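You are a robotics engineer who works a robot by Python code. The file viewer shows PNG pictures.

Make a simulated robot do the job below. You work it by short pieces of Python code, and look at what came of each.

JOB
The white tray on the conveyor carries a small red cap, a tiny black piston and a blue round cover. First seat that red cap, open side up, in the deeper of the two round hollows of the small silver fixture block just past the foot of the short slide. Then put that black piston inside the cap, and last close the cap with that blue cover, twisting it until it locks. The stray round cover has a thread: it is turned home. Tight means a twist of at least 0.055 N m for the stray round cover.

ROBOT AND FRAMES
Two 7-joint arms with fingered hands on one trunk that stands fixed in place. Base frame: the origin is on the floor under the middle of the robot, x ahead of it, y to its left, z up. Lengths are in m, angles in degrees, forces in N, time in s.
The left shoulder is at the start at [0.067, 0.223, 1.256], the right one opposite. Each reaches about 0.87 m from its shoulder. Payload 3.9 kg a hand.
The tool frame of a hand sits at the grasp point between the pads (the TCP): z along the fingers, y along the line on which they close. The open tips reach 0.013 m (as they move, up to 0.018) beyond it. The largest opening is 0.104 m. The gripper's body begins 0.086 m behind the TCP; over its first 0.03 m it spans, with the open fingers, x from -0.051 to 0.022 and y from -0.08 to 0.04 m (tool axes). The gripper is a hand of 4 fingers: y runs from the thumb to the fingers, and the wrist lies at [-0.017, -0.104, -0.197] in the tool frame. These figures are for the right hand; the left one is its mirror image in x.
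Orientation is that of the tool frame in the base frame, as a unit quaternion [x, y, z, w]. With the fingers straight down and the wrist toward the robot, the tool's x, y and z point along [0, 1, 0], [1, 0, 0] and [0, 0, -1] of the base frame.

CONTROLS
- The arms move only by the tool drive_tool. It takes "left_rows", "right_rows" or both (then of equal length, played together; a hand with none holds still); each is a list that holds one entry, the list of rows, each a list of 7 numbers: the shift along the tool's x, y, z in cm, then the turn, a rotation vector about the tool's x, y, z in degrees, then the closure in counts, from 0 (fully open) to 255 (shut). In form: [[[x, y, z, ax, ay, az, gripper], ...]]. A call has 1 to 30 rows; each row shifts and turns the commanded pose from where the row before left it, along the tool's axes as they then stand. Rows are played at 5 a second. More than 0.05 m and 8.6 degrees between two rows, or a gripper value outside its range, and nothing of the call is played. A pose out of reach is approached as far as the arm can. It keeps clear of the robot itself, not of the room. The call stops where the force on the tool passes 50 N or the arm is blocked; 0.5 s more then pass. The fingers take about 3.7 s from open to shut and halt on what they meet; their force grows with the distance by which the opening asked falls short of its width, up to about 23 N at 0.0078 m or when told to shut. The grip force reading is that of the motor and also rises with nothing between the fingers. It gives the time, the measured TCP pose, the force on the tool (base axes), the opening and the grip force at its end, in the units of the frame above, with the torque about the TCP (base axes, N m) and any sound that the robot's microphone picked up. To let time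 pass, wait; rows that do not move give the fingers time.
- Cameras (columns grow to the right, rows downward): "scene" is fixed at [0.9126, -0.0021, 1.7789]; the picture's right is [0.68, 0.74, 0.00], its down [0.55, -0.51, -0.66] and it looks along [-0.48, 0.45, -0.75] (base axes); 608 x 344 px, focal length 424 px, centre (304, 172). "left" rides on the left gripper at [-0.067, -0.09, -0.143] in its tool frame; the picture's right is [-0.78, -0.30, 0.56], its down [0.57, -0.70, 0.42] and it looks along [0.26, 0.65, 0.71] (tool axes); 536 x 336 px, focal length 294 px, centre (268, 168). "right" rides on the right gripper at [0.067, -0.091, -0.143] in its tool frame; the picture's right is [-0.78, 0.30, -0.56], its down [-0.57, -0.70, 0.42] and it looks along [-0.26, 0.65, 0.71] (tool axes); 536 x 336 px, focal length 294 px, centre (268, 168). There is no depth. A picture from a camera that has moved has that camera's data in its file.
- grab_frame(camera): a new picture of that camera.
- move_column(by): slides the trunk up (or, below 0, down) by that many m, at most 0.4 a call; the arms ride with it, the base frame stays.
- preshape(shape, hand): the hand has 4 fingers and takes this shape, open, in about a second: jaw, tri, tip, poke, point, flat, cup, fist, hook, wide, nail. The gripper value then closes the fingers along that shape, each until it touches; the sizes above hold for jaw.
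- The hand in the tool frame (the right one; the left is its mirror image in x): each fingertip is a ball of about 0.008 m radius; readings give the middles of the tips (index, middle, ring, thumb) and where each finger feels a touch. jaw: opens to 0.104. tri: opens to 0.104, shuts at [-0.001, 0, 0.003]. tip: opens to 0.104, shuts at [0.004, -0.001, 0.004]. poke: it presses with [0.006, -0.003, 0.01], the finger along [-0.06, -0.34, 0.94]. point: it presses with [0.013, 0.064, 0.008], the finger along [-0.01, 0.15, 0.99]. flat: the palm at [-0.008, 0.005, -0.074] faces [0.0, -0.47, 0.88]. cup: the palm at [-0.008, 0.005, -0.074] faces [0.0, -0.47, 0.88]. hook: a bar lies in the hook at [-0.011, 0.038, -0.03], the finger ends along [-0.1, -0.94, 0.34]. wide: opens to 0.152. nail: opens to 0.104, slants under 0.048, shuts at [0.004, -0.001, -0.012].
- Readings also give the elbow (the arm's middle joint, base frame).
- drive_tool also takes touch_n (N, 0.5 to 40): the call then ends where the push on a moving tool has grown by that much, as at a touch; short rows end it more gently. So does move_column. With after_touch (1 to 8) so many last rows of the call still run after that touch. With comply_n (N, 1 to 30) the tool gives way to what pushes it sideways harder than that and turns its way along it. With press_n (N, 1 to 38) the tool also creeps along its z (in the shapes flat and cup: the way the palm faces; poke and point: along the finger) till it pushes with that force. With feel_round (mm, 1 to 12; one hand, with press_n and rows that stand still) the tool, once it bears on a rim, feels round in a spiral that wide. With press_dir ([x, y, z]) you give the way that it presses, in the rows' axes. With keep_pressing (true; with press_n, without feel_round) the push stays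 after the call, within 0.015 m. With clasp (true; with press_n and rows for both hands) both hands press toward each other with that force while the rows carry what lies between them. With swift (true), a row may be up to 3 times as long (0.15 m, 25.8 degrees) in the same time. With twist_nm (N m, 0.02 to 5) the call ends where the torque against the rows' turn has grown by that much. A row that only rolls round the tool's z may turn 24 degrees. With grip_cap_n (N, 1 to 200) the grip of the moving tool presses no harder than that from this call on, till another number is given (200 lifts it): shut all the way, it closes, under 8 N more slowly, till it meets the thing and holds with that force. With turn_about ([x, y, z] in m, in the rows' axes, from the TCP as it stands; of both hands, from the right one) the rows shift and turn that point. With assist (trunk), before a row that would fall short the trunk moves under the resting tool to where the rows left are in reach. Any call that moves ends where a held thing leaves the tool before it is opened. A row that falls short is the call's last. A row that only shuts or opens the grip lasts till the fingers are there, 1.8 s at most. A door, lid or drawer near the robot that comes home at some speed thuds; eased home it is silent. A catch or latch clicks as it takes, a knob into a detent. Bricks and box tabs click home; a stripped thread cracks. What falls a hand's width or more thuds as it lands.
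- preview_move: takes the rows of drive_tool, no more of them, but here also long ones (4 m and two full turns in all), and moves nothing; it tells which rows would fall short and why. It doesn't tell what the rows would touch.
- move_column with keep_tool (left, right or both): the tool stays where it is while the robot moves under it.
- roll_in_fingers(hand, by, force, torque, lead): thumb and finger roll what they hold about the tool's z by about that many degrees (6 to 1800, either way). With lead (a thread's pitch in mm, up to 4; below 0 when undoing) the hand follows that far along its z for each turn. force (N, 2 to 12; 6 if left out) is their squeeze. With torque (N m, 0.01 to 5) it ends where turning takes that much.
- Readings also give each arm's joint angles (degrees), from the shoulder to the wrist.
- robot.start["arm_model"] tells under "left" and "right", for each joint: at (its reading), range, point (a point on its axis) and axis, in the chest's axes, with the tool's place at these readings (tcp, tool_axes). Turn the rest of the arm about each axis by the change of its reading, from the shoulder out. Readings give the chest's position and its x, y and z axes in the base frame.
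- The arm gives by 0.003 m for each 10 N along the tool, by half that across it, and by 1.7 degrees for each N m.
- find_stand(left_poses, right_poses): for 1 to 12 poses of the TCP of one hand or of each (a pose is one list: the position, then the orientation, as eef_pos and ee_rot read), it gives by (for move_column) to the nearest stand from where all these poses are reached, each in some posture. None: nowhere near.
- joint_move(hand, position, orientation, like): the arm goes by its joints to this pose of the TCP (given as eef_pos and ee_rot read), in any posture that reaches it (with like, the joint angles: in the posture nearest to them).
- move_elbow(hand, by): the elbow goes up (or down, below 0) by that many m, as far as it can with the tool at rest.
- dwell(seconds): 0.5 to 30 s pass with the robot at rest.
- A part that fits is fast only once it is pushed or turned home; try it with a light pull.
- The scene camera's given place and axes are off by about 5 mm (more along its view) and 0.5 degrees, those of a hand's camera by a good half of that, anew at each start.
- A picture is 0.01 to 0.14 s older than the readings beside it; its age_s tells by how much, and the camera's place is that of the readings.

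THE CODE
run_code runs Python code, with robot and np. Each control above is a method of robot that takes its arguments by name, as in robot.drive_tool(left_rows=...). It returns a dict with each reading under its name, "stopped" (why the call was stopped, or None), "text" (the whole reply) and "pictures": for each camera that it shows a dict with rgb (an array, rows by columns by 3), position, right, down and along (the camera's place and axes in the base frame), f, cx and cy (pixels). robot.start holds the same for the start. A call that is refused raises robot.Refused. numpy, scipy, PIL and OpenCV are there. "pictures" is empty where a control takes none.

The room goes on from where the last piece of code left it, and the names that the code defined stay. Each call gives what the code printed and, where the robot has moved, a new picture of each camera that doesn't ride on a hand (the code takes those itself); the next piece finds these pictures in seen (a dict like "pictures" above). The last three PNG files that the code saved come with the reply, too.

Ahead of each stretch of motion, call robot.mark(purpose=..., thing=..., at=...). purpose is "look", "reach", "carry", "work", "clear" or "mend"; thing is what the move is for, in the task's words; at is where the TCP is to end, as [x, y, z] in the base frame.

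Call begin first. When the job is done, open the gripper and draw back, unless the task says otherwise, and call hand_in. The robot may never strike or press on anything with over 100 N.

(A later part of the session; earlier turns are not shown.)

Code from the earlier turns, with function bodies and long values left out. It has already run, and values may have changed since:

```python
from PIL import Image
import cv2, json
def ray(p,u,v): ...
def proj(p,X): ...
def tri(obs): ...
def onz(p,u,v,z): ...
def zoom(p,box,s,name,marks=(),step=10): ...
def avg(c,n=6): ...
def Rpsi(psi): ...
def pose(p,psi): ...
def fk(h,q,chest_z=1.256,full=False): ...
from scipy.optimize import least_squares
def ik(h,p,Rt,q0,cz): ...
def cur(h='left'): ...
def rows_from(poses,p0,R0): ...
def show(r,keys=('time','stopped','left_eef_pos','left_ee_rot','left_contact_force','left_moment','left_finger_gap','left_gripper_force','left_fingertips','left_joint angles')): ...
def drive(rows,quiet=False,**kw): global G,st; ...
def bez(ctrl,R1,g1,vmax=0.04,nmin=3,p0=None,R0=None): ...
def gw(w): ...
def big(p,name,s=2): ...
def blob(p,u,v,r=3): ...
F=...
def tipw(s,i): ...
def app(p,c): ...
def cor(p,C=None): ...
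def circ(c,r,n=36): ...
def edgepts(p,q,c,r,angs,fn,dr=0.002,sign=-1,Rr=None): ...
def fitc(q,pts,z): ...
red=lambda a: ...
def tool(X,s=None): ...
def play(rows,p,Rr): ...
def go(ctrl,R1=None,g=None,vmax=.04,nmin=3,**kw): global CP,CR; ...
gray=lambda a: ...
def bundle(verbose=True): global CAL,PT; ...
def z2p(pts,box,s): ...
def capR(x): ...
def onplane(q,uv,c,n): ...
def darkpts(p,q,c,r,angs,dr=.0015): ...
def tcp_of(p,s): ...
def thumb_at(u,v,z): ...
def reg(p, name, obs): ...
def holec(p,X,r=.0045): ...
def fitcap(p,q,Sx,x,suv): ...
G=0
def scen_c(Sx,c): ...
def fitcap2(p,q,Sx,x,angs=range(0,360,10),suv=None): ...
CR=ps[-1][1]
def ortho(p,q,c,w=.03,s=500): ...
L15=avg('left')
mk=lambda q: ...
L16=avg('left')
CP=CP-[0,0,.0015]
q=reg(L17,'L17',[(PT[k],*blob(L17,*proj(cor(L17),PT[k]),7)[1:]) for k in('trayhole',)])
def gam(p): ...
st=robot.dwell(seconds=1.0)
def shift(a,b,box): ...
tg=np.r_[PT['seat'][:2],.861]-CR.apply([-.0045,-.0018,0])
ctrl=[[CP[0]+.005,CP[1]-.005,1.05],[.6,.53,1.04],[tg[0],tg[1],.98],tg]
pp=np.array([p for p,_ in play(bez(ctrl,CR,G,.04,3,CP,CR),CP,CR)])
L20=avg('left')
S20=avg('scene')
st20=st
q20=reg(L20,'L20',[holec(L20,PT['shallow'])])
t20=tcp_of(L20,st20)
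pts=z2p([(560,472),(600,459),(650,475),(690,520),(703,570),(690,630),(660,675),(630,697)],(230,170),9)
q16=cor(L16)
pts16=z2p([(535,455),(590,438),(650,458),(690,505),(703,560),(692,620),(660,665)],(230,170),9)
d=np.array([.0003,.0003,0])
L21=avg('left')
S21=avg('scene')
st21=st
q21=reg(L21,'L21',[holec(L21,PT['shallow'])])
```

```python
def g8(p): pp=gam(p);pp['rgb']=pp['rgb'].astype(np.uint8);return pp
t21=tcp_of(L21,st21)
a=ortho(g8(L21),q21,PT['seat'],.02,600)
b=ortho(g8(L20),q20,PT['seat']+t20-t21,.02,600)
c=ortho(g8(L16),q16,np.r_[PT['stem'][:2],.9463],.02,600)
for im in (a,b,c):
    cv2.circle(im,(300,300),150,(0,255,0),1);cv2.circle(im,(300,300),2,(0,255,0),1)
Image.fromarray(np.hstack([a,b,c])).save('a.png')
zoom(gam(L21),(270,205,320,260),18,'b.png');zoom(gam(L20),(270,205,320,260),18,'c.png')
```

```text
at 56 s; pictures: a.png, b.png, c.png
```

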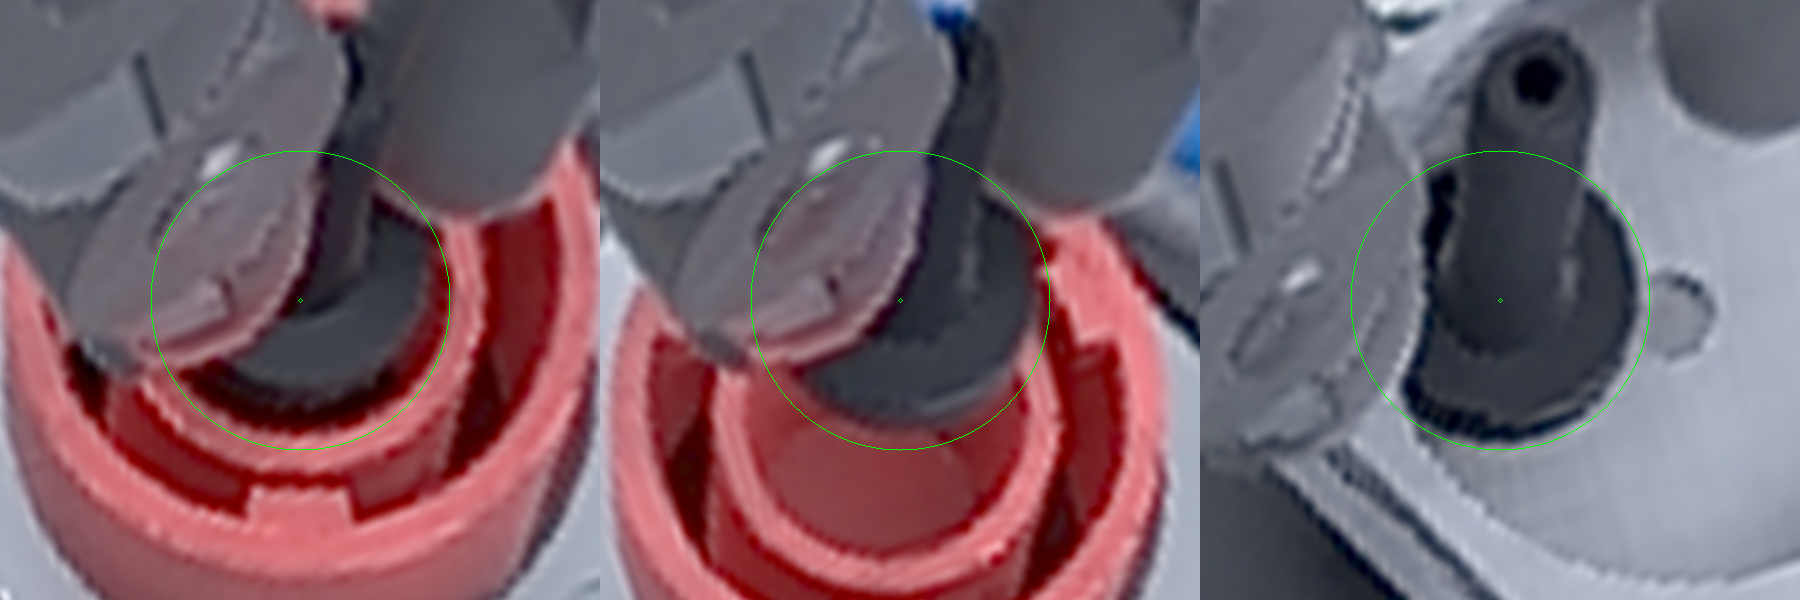

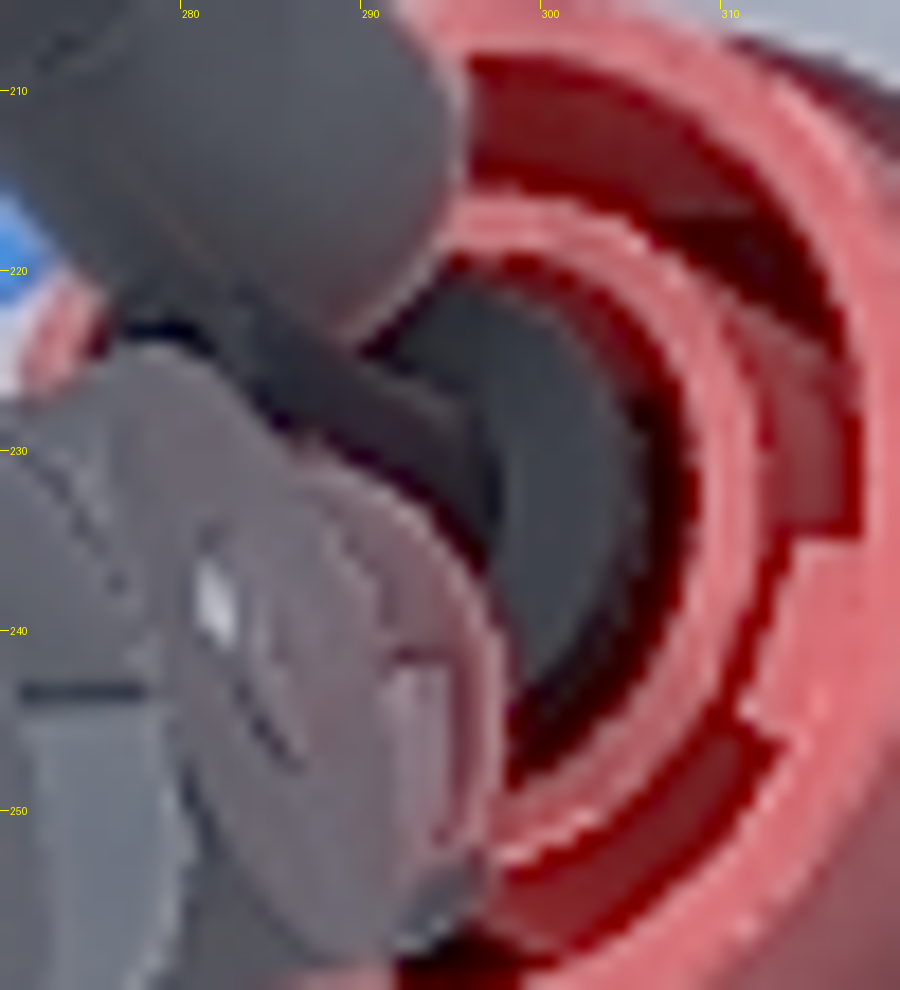

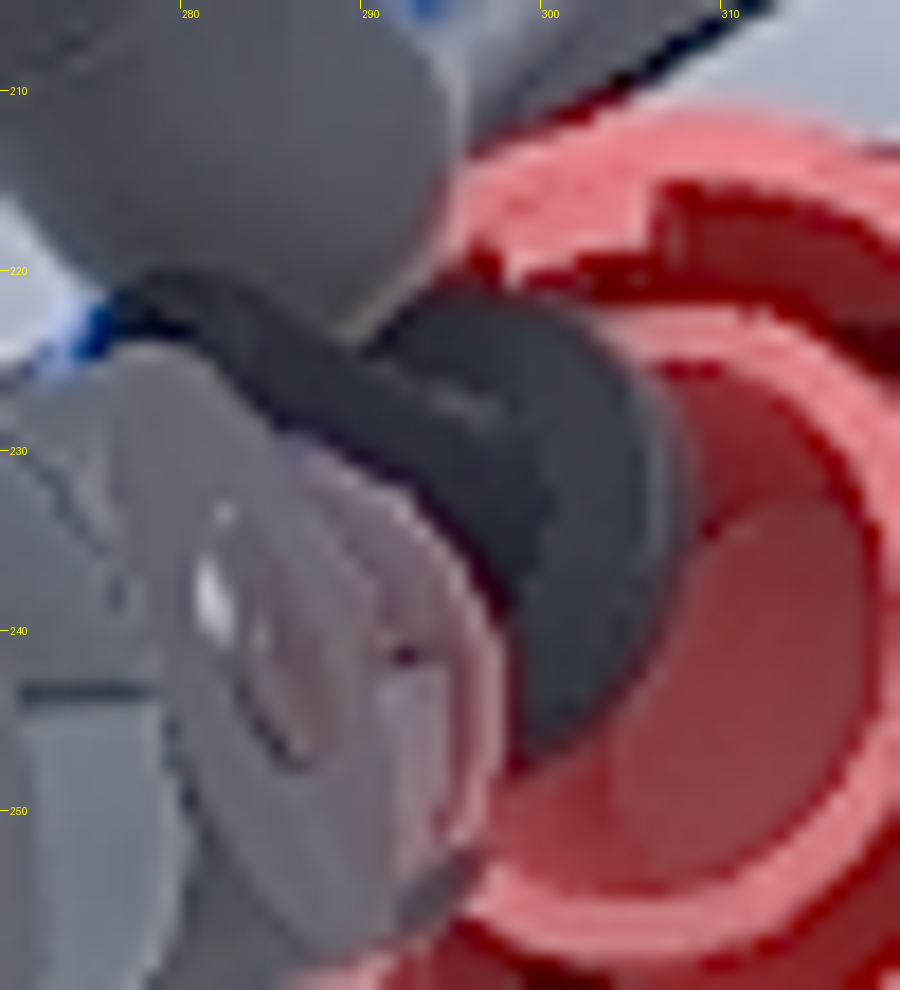

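```python
CR=Rpsi(46);CP=t21.copy()
def steps(ds,g=None):
    return [[*map(float,CR.inv().apply(np.array(d)/10)),0,0,0,G if g is None else g] for d in ds]
ds=[(0.1,-.5,1.0),(.3,-1.5,0),(0,0,-.6),(0,0,-1),(0,0,-1),(0,0,-1),(0,0,-1),(0,0,-1),(0,0,-.8),(0,0,-.4)]
drive(steps(ds),touch_n=2)
L22=avg('left');S22=avg('scene');st22=st;q22=reg(L22,'L22',[holec(L22,PT['shallow'])])
zoom(gam(L22),(230,170,350,280),9,'a.png',np.r_[pts]);zoom(S22,(345,260,405,320),16,'b.png')
CP=tcp_of(L22,st);print(CP)
```

```text
time: 58.0
left_eef_pos: [0.7025, 0.4205, 0.8426]
left_ee_rot: [0.375, 0.927, -0.004, 0.001]
left_contact_force: [-0.3, -0.2, 0.8]
left_moment: [-0.02, 0.0, -0.01]
left_finger_gap: 0.0001
left_gripper_force: 3.0
left_shape: tip
left_fingertips: [[-0.0067, 0.0066, 0.0055], [0.0112, -0.0026, -0.0512], [0.03, -0.006, -0.0597], [0.0012, -0.0106, 0.0026]]
left_touch: [[-0.0043, 0.0014, 0.006], -, -, [-0.0022, -0.004, 0.0031]]
left_joint angles: [37.4, 36.2, -33.3, 56.5, 15.7, -62.8, 69.9]
left_elbow: [0.2741, 0.3576, 1.0857]
left joints allow a turn about the tool's z of: [70.0, -30.0]
trunk travel left (down, up): [-0.709, 0.231]
chest position: [-0.0004, 0.0007, 1.2557]
L22 [-0.   -0.14  0.02  0.01 -0.   -0.  ] 0.0
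[0.70224433 0.42083407 0.84316303]
at 58 s; pictures: scene, a.png, b.png
```

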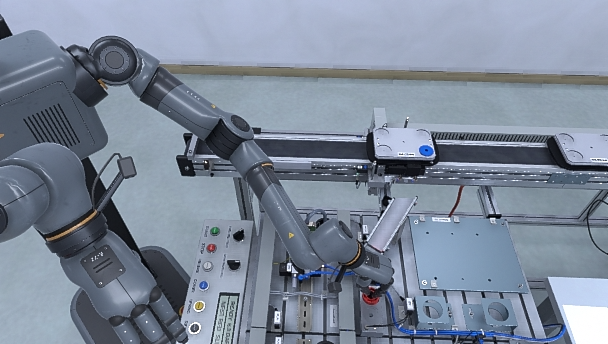

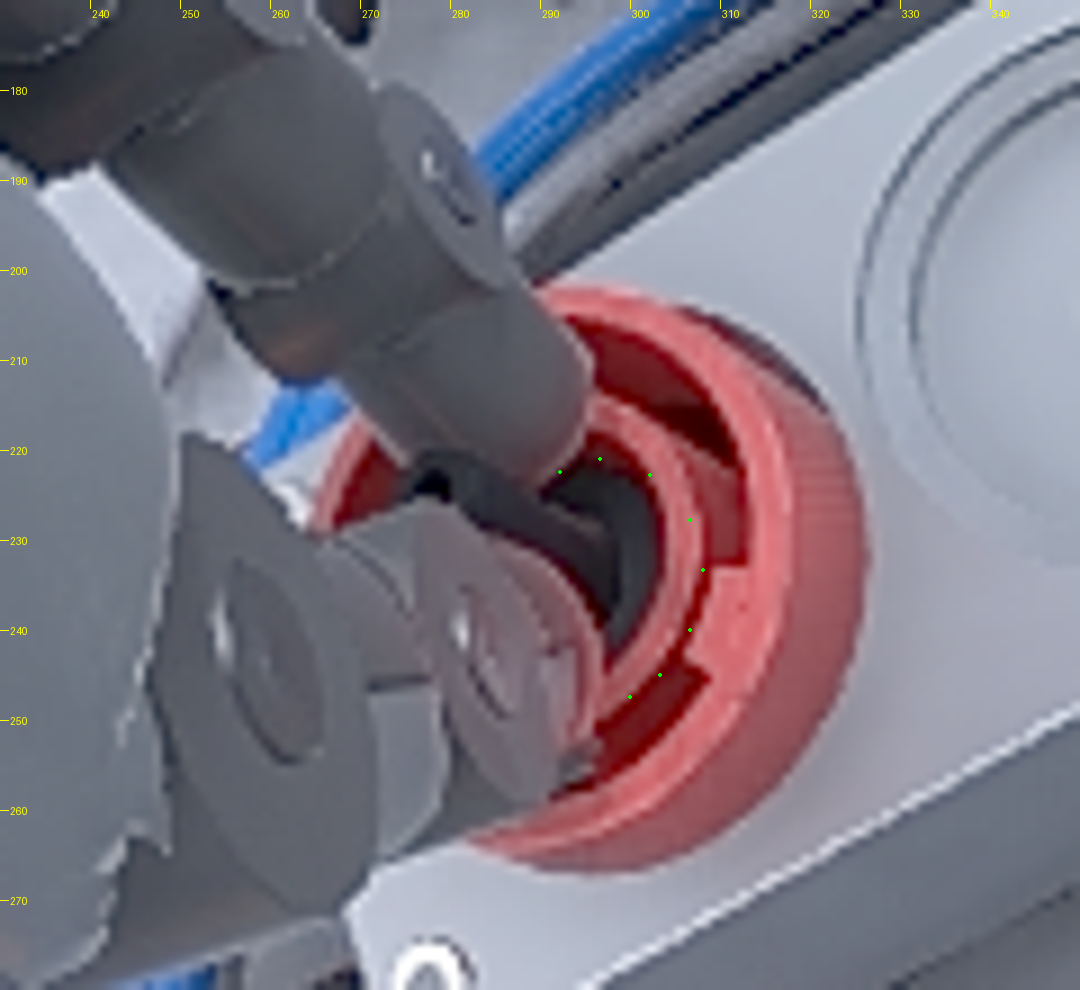

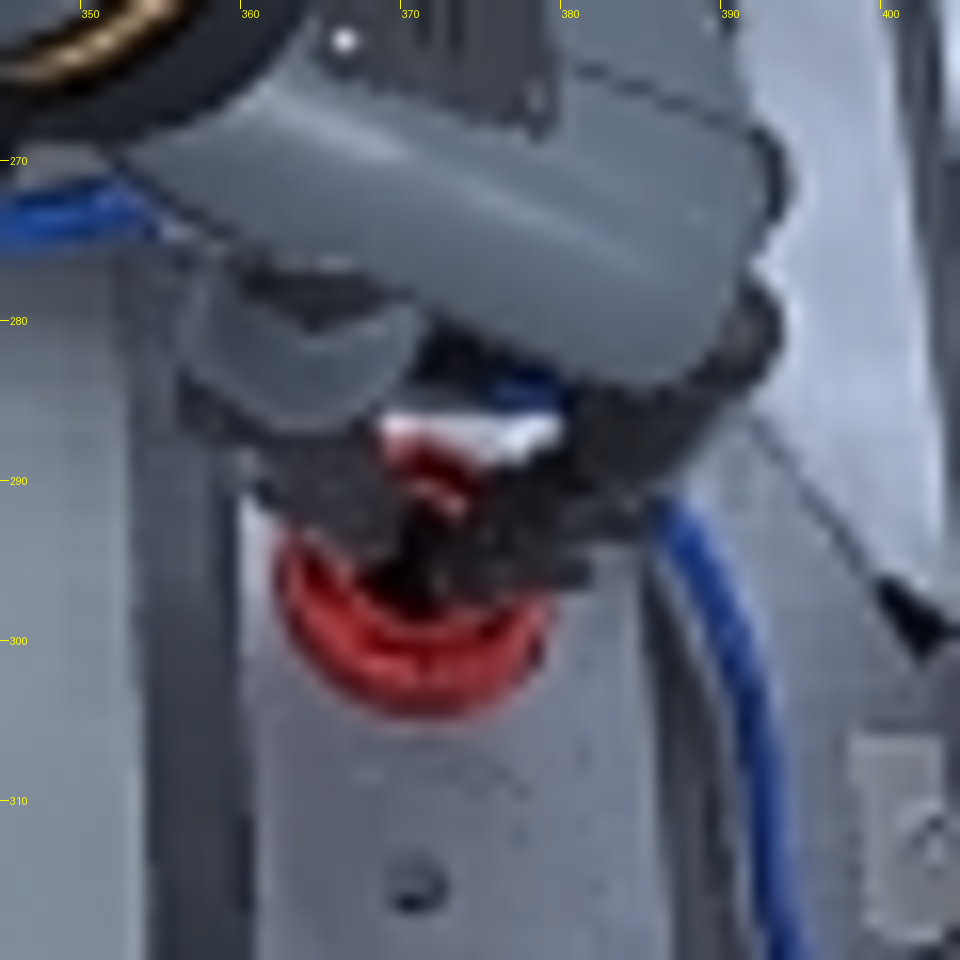

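```python
robot.mark(purpose='clear',thing='tiny black piston',at=list(map(float,CP)))
drive([[0,0,0,0,0,0,gw(.022)]])
L23=avg('left');S23=avg('scene');st23=st;q23=reg(L23,'L23',[holec(L23,PT['shallow'])])
zoom(gam(L23),(230,170,350,280),9,'a.png',[proj(q23,PT['seat']+[0,0,z/1000]) for z in (-4,-2,0,2,4)]);zoom(S23,(345,260,405,320),16,'b.png')
```

```text
time: 60.0
left_eef_pos: [0.7025, 0.4205, 0.8427]
left_ee_rot: [0.375, 0.927, -0.004, 0.001]
left_contact_force: [0.6, 0.3, 0.6]
left_mean force: [0.1, -0.16, 0.24]
left_moment: [0.03, 0.01, 0.0]
left_finger_gap: 0.0254
left_gripper_force: 0.2
left_shape: tip
left_fingertips: [[-0.008, 0.019, 0.0041], [0.011, -0.0043, -0.0457], [0.03, -0.0079, -0.0539], [0.0007, -0.0191, 0.0033]]
left_joint angles: [37.4, 36.2, -33.3, 56.5, 15.7, -62.8, 70.0]
left_elbow: [0.2741, 0.3576, 1.0857]
left joints allow a turn about the tool's z of: [70.0, -30.0]
trunk travel left (down, up): [-0.709, 0.231]
chest position: [-0.0004, 0.0007, 1.2557]
L23 [ 0.04 -0.16  0.01  0.01  0.   -0.  ] 0.0
at 60 s; pictures: scene, a.png, b.png
```

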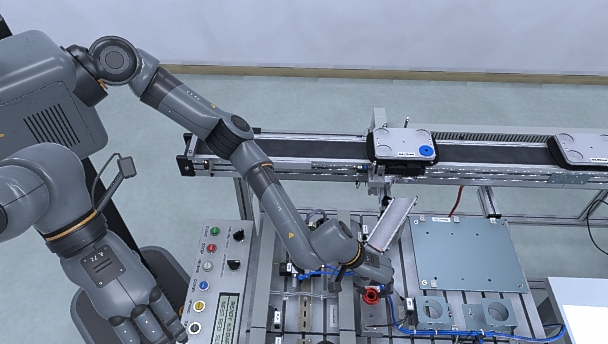

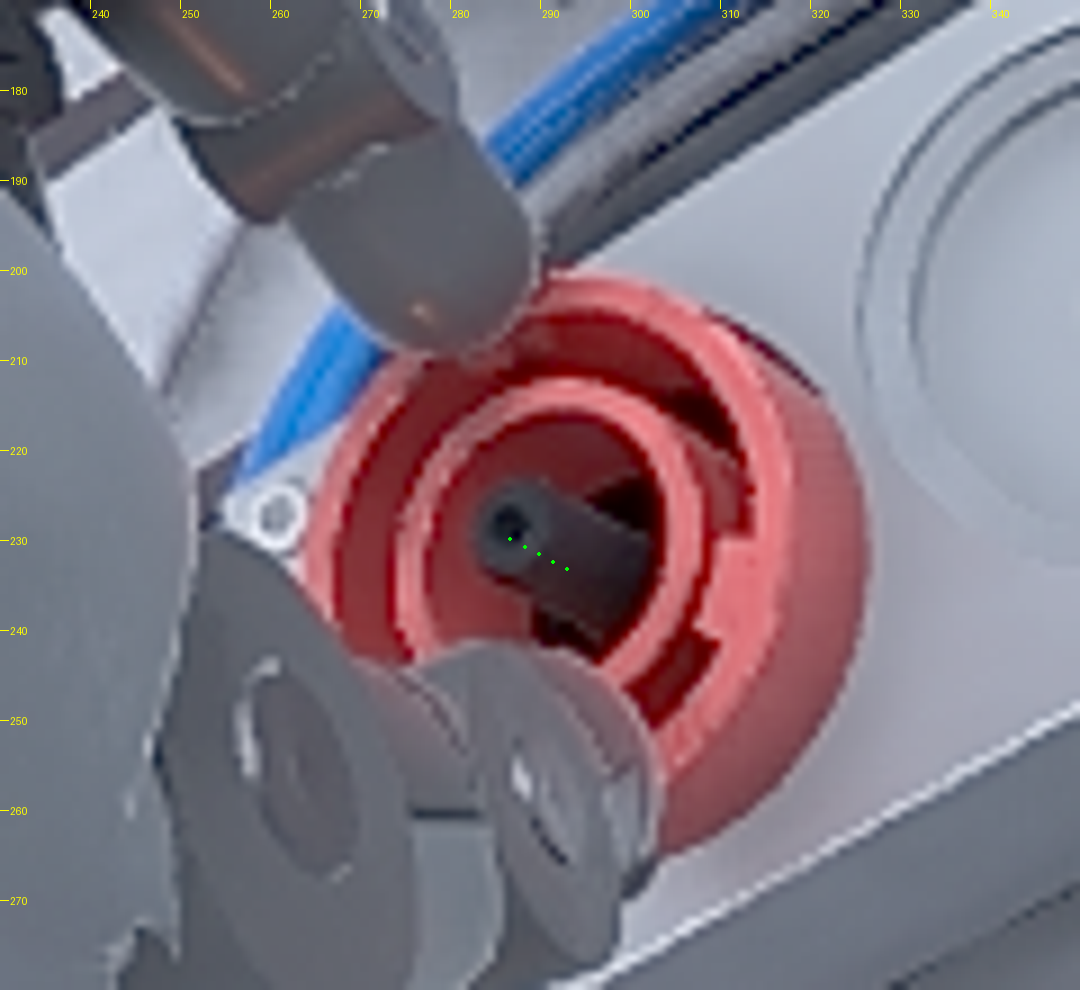

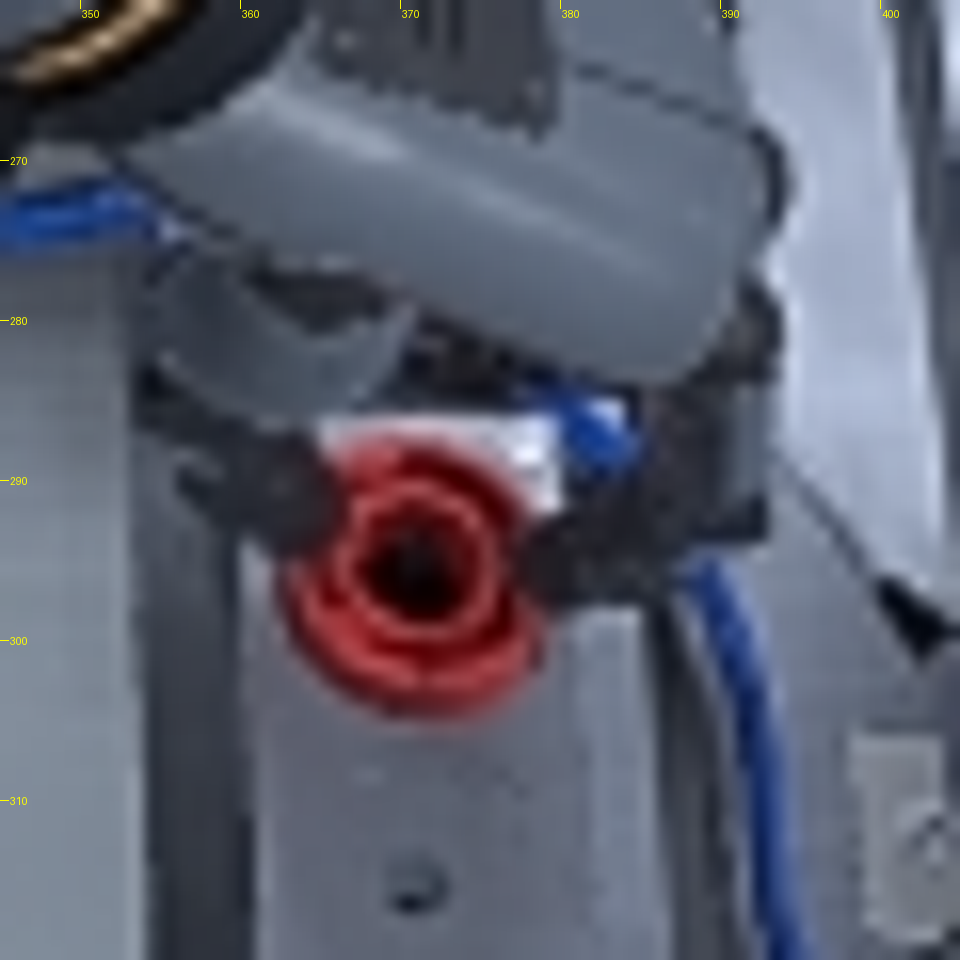

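```python
robot.mark(purpose='clear',thing='tiny black piston',at=list(map(float,CP+[-.004,.006,.045])))
go([CP+[0,0,.02],CP+[-.004,.006,.045]],g=gw(.045),vmax=.02,quiet=True)
L24=avg('left');S24=avg('scene');st24=st;q24=reg(L24,'L24',[holec(L24,PT['shallow'])])
robot.mark(purpose='reach',thing='blue round cover',at=[.553,.795,.95])
st=robot.preshape(shape='nail',hand='left');G=0;show(st)
a=ortho(L15,cor(L15),np.r_[PT['cover'][:2],.9497],.05,700);cv2.circle(a,(350,350),int(.0235/.05*350),(0,255,0),1)
b=ortho(g8(L24),q24,PT['seat'],.03,700)
Image.fromarray(np.hstack([a,b])).save('a.png')
for psi in (25,30,35,40,46):
  for z in (.945,.98):
    p=np.r_[PT['cover'][:2],z]-Rpsi(psi).apply([-.0045,-.001,0])
    print(psi,z,robot.preview_move(left_rows=[rows_from([([.6,.6,1.02],Rpsi(psi),0),(p,Rpsi(psi),0)],CP,CR)])['text'].split('\n')[0],ik('left',p,Rpsi(psi).as_matrix(),np.array([35,61,-6,36,45,-54,16.]),1.255)[0].round())
```

```text
CMD [0.6982 0.4268 0.8882]
L24 [ 0.38 -0.65 -0.03  0.04  0.02 -0.02] 0.6
time: 62.1
left_eef_pos: [0.6981, 0.4253, 0.8896]
left_ee_rot: [0.375, 0.927, -0.004, 0.002]
left_contact_force: [-0.6, -0.4, 0.1]
left_moment: [-0.01, 0.01, 0.03]
left_finger_gap: 0.0913
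left_gripper_force: 0.2
left_shape: nail
left_fingertips: [[-0.0115, 0.0588, 0.0026], [0.011, -0.0043, -0.0457], [0.03, -0.0079, -0.0539], [0.0, -0.0597, 0.0015]]
left_joint angles: [36.4, 39.7, -29.8, 64.8, 17.3, -69.3, 67.6]
left_elbow: [0.2664, 0.374, 1.0937]
trunk travel left (down, up): [-0.709, 0.231]
chest position: [-0.0004, 0.0007, 1.2557]
25 0.945 left hand would fall short: row 2 (row 2: the arm is stretched; short by 0.041 m and 0.0 degrees; no clear posture reaches the last pose from here; with assist the robot looks for a place from which the rows are in reach) [ 46.  67. -39.  21.  92. -43. -21.]
25 0.98 left hand would fall short: row 2 (row 2: the arm is stretched; short by 0.032 m and 0.0 degrees; no clear posture reaches the last pose from here; it does with the tool turned by [28.0, -10.0, 0.0] degrees about the base axes; with assist the robot looks for a place from which the rows are in reach) [ 50.  69. -40.  21.  92. -47. -21.]
30 0.945 left hand would fall short: row 2 (row 2: the arm is stretched; short by 0.031 m and 0.0 degrees; no clear posture reaches the last pose from here; it does with the tool turned by [29.0, -8.0, 0.0] degrees about the base axes; with assist the robot looks for a place from which the rows are in reach) [ 47.  67. -44.  21.  92. -41. -13.]
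30 0.98 left hand would fall short: row 2 (row 2: the arm is stretched; short by 0.022 m and 0.0 degrees; no clear posture reaches the last pose from here; it does with the tool turned by [29.0, -8.0, 0.0] degrees about the base axes; with assist the robot looks for a place from which the rows are in reach) [ 51.  69. -45.  21.  92. -45. -14.]
35 0.945 left hand would fall short: row 2 (row 2: the arm is stretched; short by 0.024 m and 0.0 degrees; no clear posture reaches the last pose from here; it does with the tool turned by [30.0, -5.0, 0.0] degrees about the base axes; with assist the robot looks for a place from which the rows are in reach) [ 49.  67. -50.  21.  92. -40.  -6.]
35 0.98 left hand would fall short: row 2 (row 2: the arm is stretched; short by 0.017 m and 0.0 degrees; no clear posture reaches the last pose from here; it does with the tool turned by [30.0, -5.0, 0.0] degrees about the base axes; with assist the robot looks for a place from which the rows are in reach) [ 52.  69. -51.  21.  92. -44.  -6.]
40 0.945 left hand would fall short: row 2 (row 2: the arm is stretched; short by 0.019 m and 0.0 degrees; the last pose is in reach with the trunk moved by -0.1 m; with assist the robot looks for a place from which the rows are in reach) [ 50.  67. -56.  21.  92. -39.   3.]
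40 0.98 left hand would fall short: row 2 (row 2: the arm is stretched; short by 0.009 m and 0.0 degrees; the last pose is in reach with the trunk moved by -0.1 m; with assist the robot looks for a place from which the rows are in reach) [ 53.  69. -56.  21.  92. -44.   2.]
46 0.945 left hand would fall short: row 2 (row 2: the arm is stretched; short by 0.014 m and 0.0 degrees; the last pose is in reach with the trunk moved by -0.05 m; with assist the robot looks for a place from which the rows are in reach) [ 51.  67. -63.  21.  91. -39.  13.]
46 0.98 every row is in reach [ 55.  68. -63.  21.  91. -43.  11.]
at 65 s; pictures: scene, a.png
```

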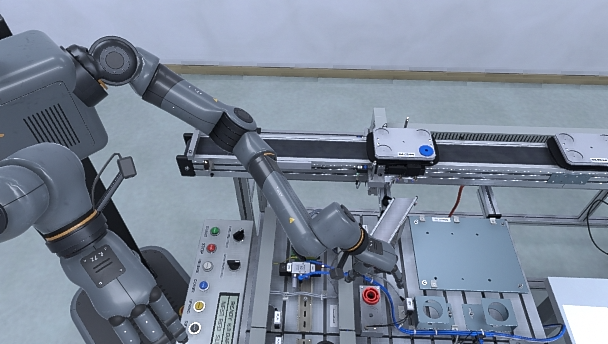

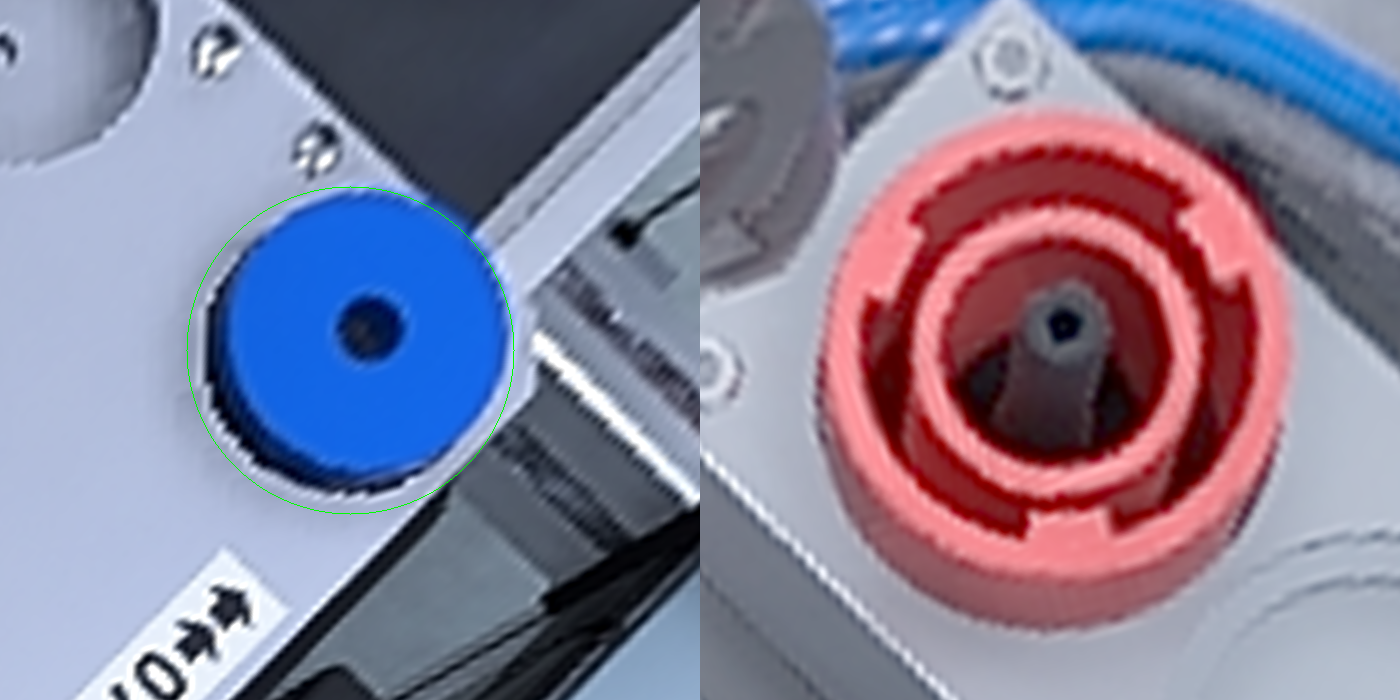

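```python
for dz in (.08,.11):
  for psi in (35,46,58,70,78,85):
    p=np.r_[PT['cover'][:2],.945+dz]-Rpsi(psi).apply([-.0045,-.001,0])
    qq,e=ik('left',p,Rpsi(psi).as_matrix(),np.array([35,61,-6,36,45,-54,16.]),1.255)
    print(dz,psi,robot.preview_move(left_rows=[rows_from([([.6,.6,1.06],Rpsi(psi),0),(p,Rpsi(psi),0)],CP,CR)])['text'].split('\n')[0][:95],qq.round(),round(e,1))
```

```text
0.08 35 left hand would fall short: row 2 (row 2: the arm is stretched; short by 0.009 m and 0.0 degree [ 57.  71. -53.  21.  92. -49.  -6.] 3.9
0.08 46 every row is in reach [ 50.  65. -14.  23.  49. -55.   8.] 0.0
0.08 58 every row is in reach [ 46.  63. -12.  29.  38. -59.  27.] 0.0
0.08 70 every row is in reach [ 49.  62. -16.  26.  32. -61.  42.] 0.0
0.08 78 every row is in reach [ 56.  61. -32.  19.  39. -61.  51.] 0.0
0.08 85 every row is in reach [ 68.  66. -98.  21.  89. -57.  64.] 0.8
0.11 35 left hand would fall short: row 2 (row 2: the arm is stretched; short by 0.008 m and 0.0 degree [ 60.  73. -55.  21.  92. -52.  -6.] 2.9
0.11 46 every row is in reach [ 50.  66. -12.  26.  47. -59.   9.] 0.0
0.11 58 every row is in reach [ 47.  65. -11.  31.  38. -62.  27.] 0.0
0.11 70 every row is in reach [ 51.  63. -15.  28.  32. -65.  41.] 0.0
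0.11 78 every row is in reach [ 57.  62. -24.  21.  32. -65.  49.] 0.0
0.11 85 every row is in reach [ 67.  67. -80.  20.  75. -62.  62.] 0.0
at 69 s; pictures: scene
```

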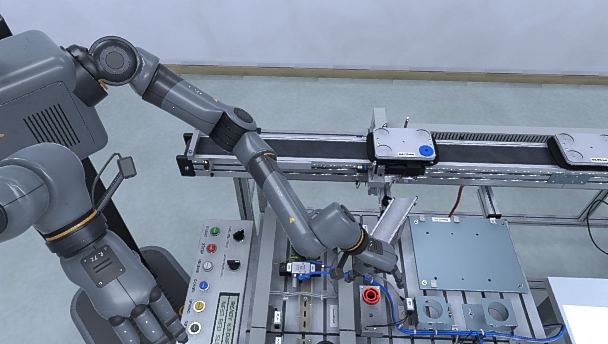

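```python
CP=tcp_of(L24,st24)
R1=Rpsi(70);tg=np.r_[PT['cover'][:2],1.075]-R1.apply([-.0045,-.001,0])
robot.mark(purpose='reach',thing='blue round cover',at=[float(tg[0]),float(tg[1]),.95])
ctrl=[[.69,.44,1.03],[.59,.68,1.09],tg]
print(robot.preview_move(left_rows=[bez(ctrl,R1,gw(.046),.04,3,CP,CR)])['text'])
go(ctrl,R1,gw(.046),quiet=True);print(st['stopped'],st['left_eef_pos'],st['left_elbow'],st['left_fingertips'])
st=robot.move_column(by=-.1);show(st);CP=CP-[0,0,.1]
L25=avg('left');L25['k']='L25';S25=avg('scene');st25=st;q=cor(L25)
big(L25,'l.png',3)
zoom(L25,(210,150,360,290),7,'a.png',np.r_[proj(q,circ(PT['cover'],.0197)),[proj(q,tipw(st,i)) for i in (0,3)]]);zoom(S25,(390,100,460,170),14,'b.png')
```

```text
every row is in reach
left fingertips at the last pose, as now bent (base frame): [[0.583, 0.846, 1.071], [0.54, 0.796, 1.12], [0.521, 0.799, 1.128], [0.531, 0.739, 1.074]]
CMD [0.5521 0.7946 1.075 ]
None [0.552, 0.7949, 1.0738] [0.2664, 0.4462, 1.2318] [[-0.0097, 0.0296, -0.0109], [0.011, -0.0043, -0.0457], [0.03, -0.0066, -0.0554], [-0.0003, -0.0316, -0.0117]]
time: 75.1
left_eef_pos: [0.5525, 0.7949, 0.9759]
left_ee_rot: [0.175, 0.985, -0.004, -0.001]
left_contact_force: [0.0, 0.8, 0.5]
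left_moment: [0.0, -0.05, -0.01]
left_finger_gap: 0.0455
left_gripper_force: 0.3
left_shape: nail
left_fingertips: [[-0.0097, 0.0296, -0.0109], [0.0107, -0.003, -0.0458], [0.0295, -0.0073, -0.054], [-0.0008, -0.0319, -0.0135]]
left_joint angles: [53.1, 65.2, -19.1, 27.9, 34.8, -66.5, 39.9]
left_elbow: [0.2658, 0.45, 1.1328]
trunk travel left (down, up): [-0.609, 0.331]
chest position: [0.0002, -0.0001, 1.1548]
at 75 s; pictures: scene, l.png, a.png, b.png
```

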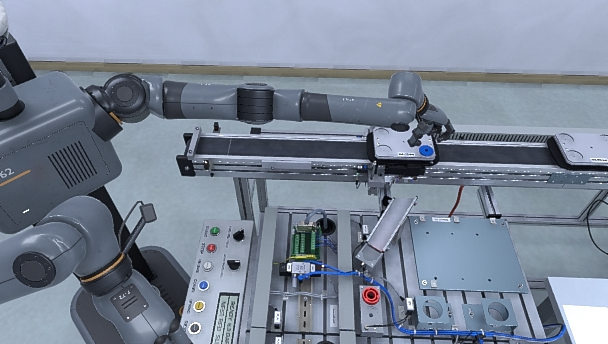

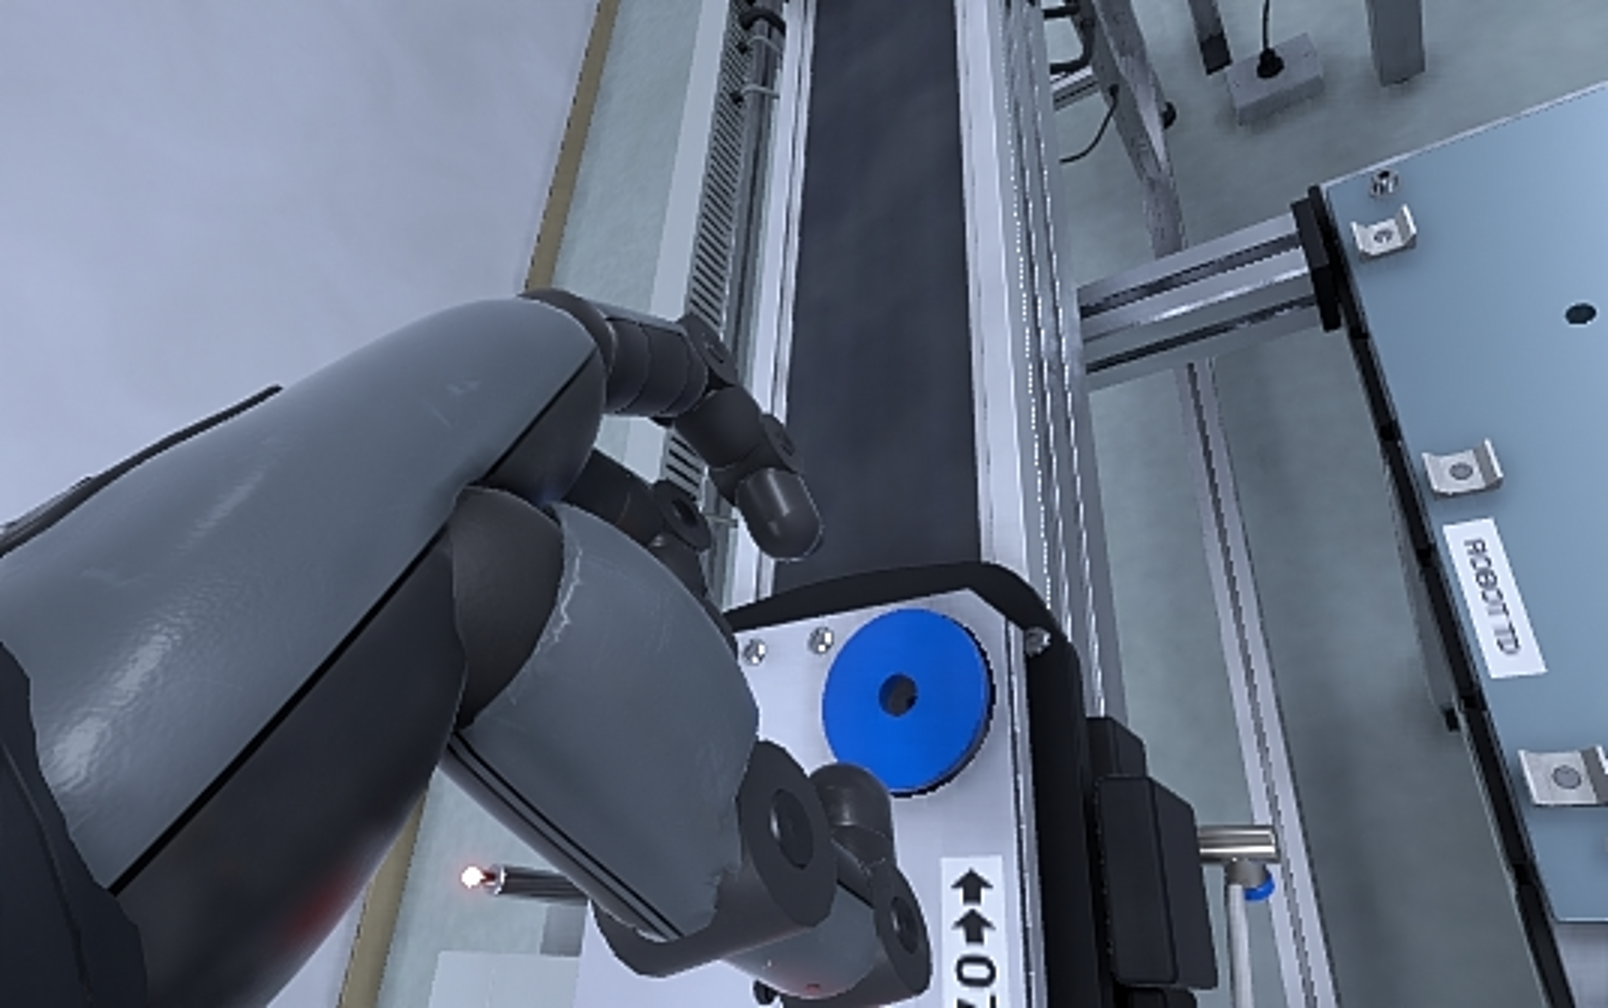

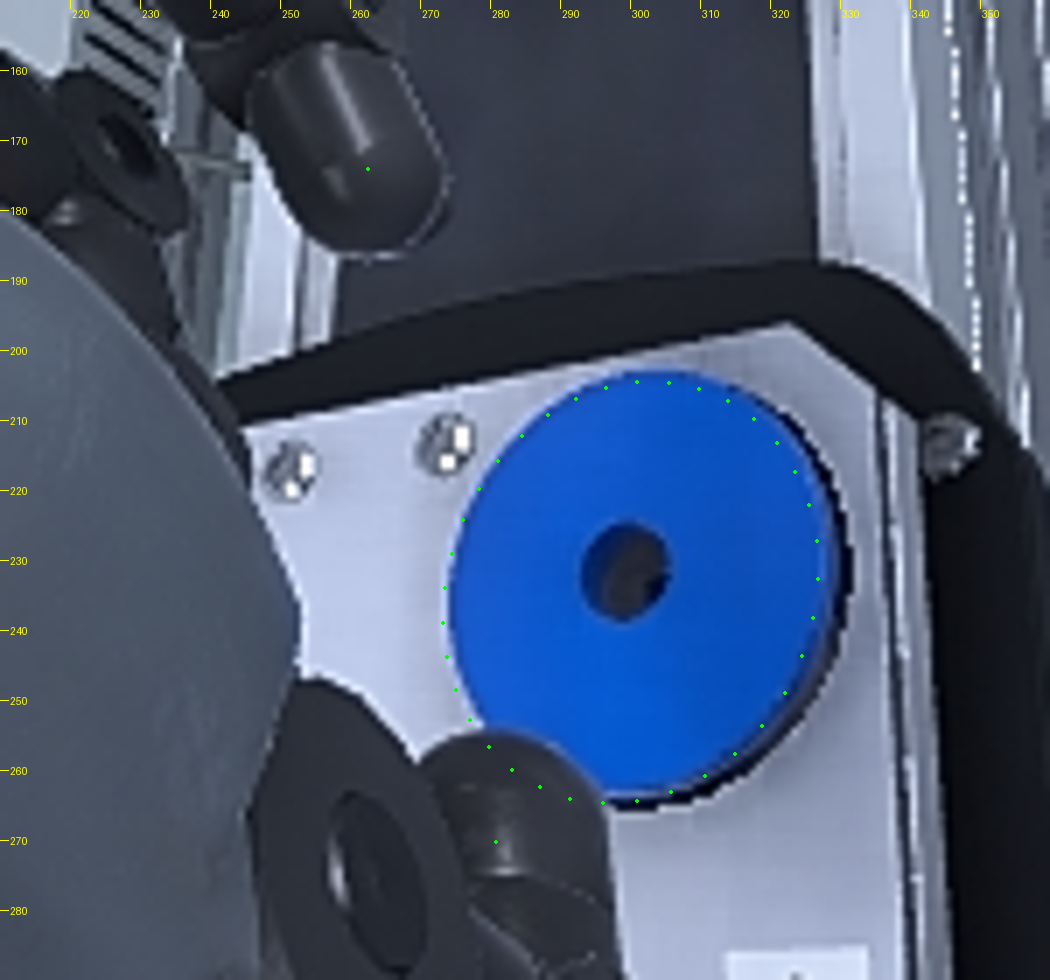

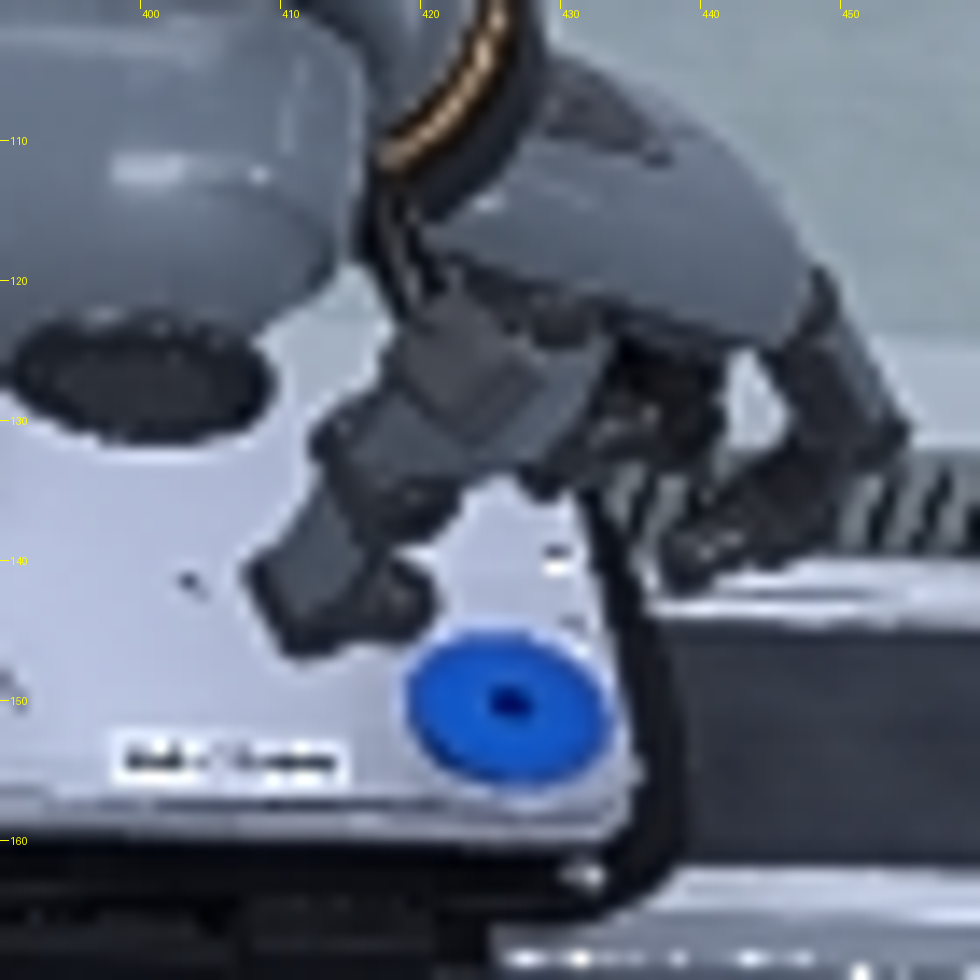

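```python
blue=lambda a:a[...,2]
def coverhole(p,X,q=None):
    q=q or cor(p);cc=np.array(X)
    for it in range(3):
        e=edgepts(p,q,cc,.0045,range(0,360,15),blue,.003 if it==0 else .0015,1);cc,rr,er=fitc(q,e,cc[2])
    print('hole r',rr,er);return proj(q,cc)
F['cover'].append((L25,*coverhole(L25,PT['cover'])))
F['h1'].append(blob(L25,1580/3,313/3,7));print(F['h1'][-1][1:],proj(cor(L25),PT['h1']))
bundle(False);print(PT['cover'],PT['trayhole'],PT['rim'],PT['seat'])
CP=tcp_of(L25,st25);print(CP)
PM3=np.array([-.0051,-.001,0])
tg=np.r_[PT['cover'][:2],.956]-CR.apply(PM3+[0,.0006,0])
robot.mark(purpose='reach',thing='blue round cover',at=[float(tg[0]),float(tg[1]),.946])
rows=bez([tg+[0,0,.008],tg],CR,G,.008,4,CP,CR)+steps([(0,0,-1.5)]*4+[(0,0,-1)]*7)
drive(rows,touch_n=3)
L26=avg('left');S26=avg('scene');st26=st
q=reg(L26,'L26',[(PT['cover'],*coverhole(L26,PT['cover']))]);CP=tcp_of(L26,st);print(CP,CR.inv().apply(PT['cover']-CP))
zoom(L26,(200,150,330,290),7,'a.png',np.r_[[proj(q,tipw(st,i)) for i in (0,3)]]);zoom(S26,(390,100,460,170),14,'b.png')
```

```text
hole r 4.626192034922847 0.07076581943472515
(np.float64(526.9505056334518), np.float64(104.76908094070119)) [525.35583123 105.35789172]
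cost 77.78075837510056 124
{'S': array([  0.53,  -0.18, -10.94,  -0.07,   0.39,  -0.06]), 'L': array([-1.79, -2.01,  0.65, -0.25, -0.11,  0.07]), 'L0': array([ 0.18,  0.45,  0.22, -0.09, -0.  ,  0.04]), 'L1': array([-0.46,  0.44, -0.29, -0.02, -0.04, -0.01]), 'L10': array([ 0.68,  1.31, -0.97, -0.03,  0.04,  0.02]), 'L12': array([-0.35,  0.13,  0.05, -0.01, -0.03,  0.01]), 'L14': array([ 0.47, -0.03, -0.21,  0.  ,  0.04, -0.  ]), 'L15': array([ 0.33, -0.82,  0.04,  0.07,  0.06,  0.03]), 'L2': array([-0.39,  0.21,  0.21, -0.03, -0.01,  0.  ]), 'L25': array([-0.02,  0.6 ,  0.14, -0.03, -0.07, -0.08]), 'L4': array([ 0.14,  0.55,  0.37, -0.02,  0.04,  0.04]), 'L6': array([-0.93, -1.08,  0.83,  0.04, -0.04, -0.03]), 'L8': array([ 0.11, -1.01, -0.7 ,  0.04,  0.01, -0.05]), 'L9': array([-0.64, -0.05,  0.21, -0.01, -0.07,  0.05])}
[0.55632264 0.79230649 0.95366135] [0.49146629 0.77467332 0.95019249] [0.70519402 0.4185878  0.81896622] [0.70413859 0.41766601 0.82959202]
[0.55079164 0.79522758 0.97499452]
time: 79.0
left_eef_pos: [0.5527, 0.7927, 0.9455]
left_ee_rot: [0.175, 0.985, -0.005, -0.001]
left_contact_force: [0.3, 0.2, 0.7]
left_moment: [-0.03, 0.03, -0.03]
left_finger_gap: 0.0457
left_gripper_force: 0.1
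left_shape: nail
left_fingertips: [[-0.0097, 0.0296, -0.0109], [0.0107, -0.003, -0.0458], [0.0295, -0.0073, -0.054], [0.0, -0.032, -0.0127]]
left_touch: [-, -, -, [-0.0064, -0.0275, -0.0036]]
left_joint angles: [50.9, 63.5, -18.7, 27.0, 34.5, -63.7, 41.1]
left_elbow: [0.2657, 0.444, 1.1197]
left joints allow a turn about the tool's z of: [30.0, 0.0]
trunk travel left (down, up): [-0.608, 0.332]
chest position: [0.0005, -0.0007, 1.156]
stopped in row 15 (left hand): the force on the tool changed by as much as was asked; the commanded pose now lies on the row's line, as far along as the tool got
hole r 4.567633546756791 0.08973755827223906
L26 [ 0.11  0.56 -0.1  -0.03  0.01 -0.  ] 0.3
[0.55196327 0.79401966 0.944212  ] [-0.00468241 -0.00011887 -0.00944936]
at 79 s; pictures: scene, a.png, b.png
```

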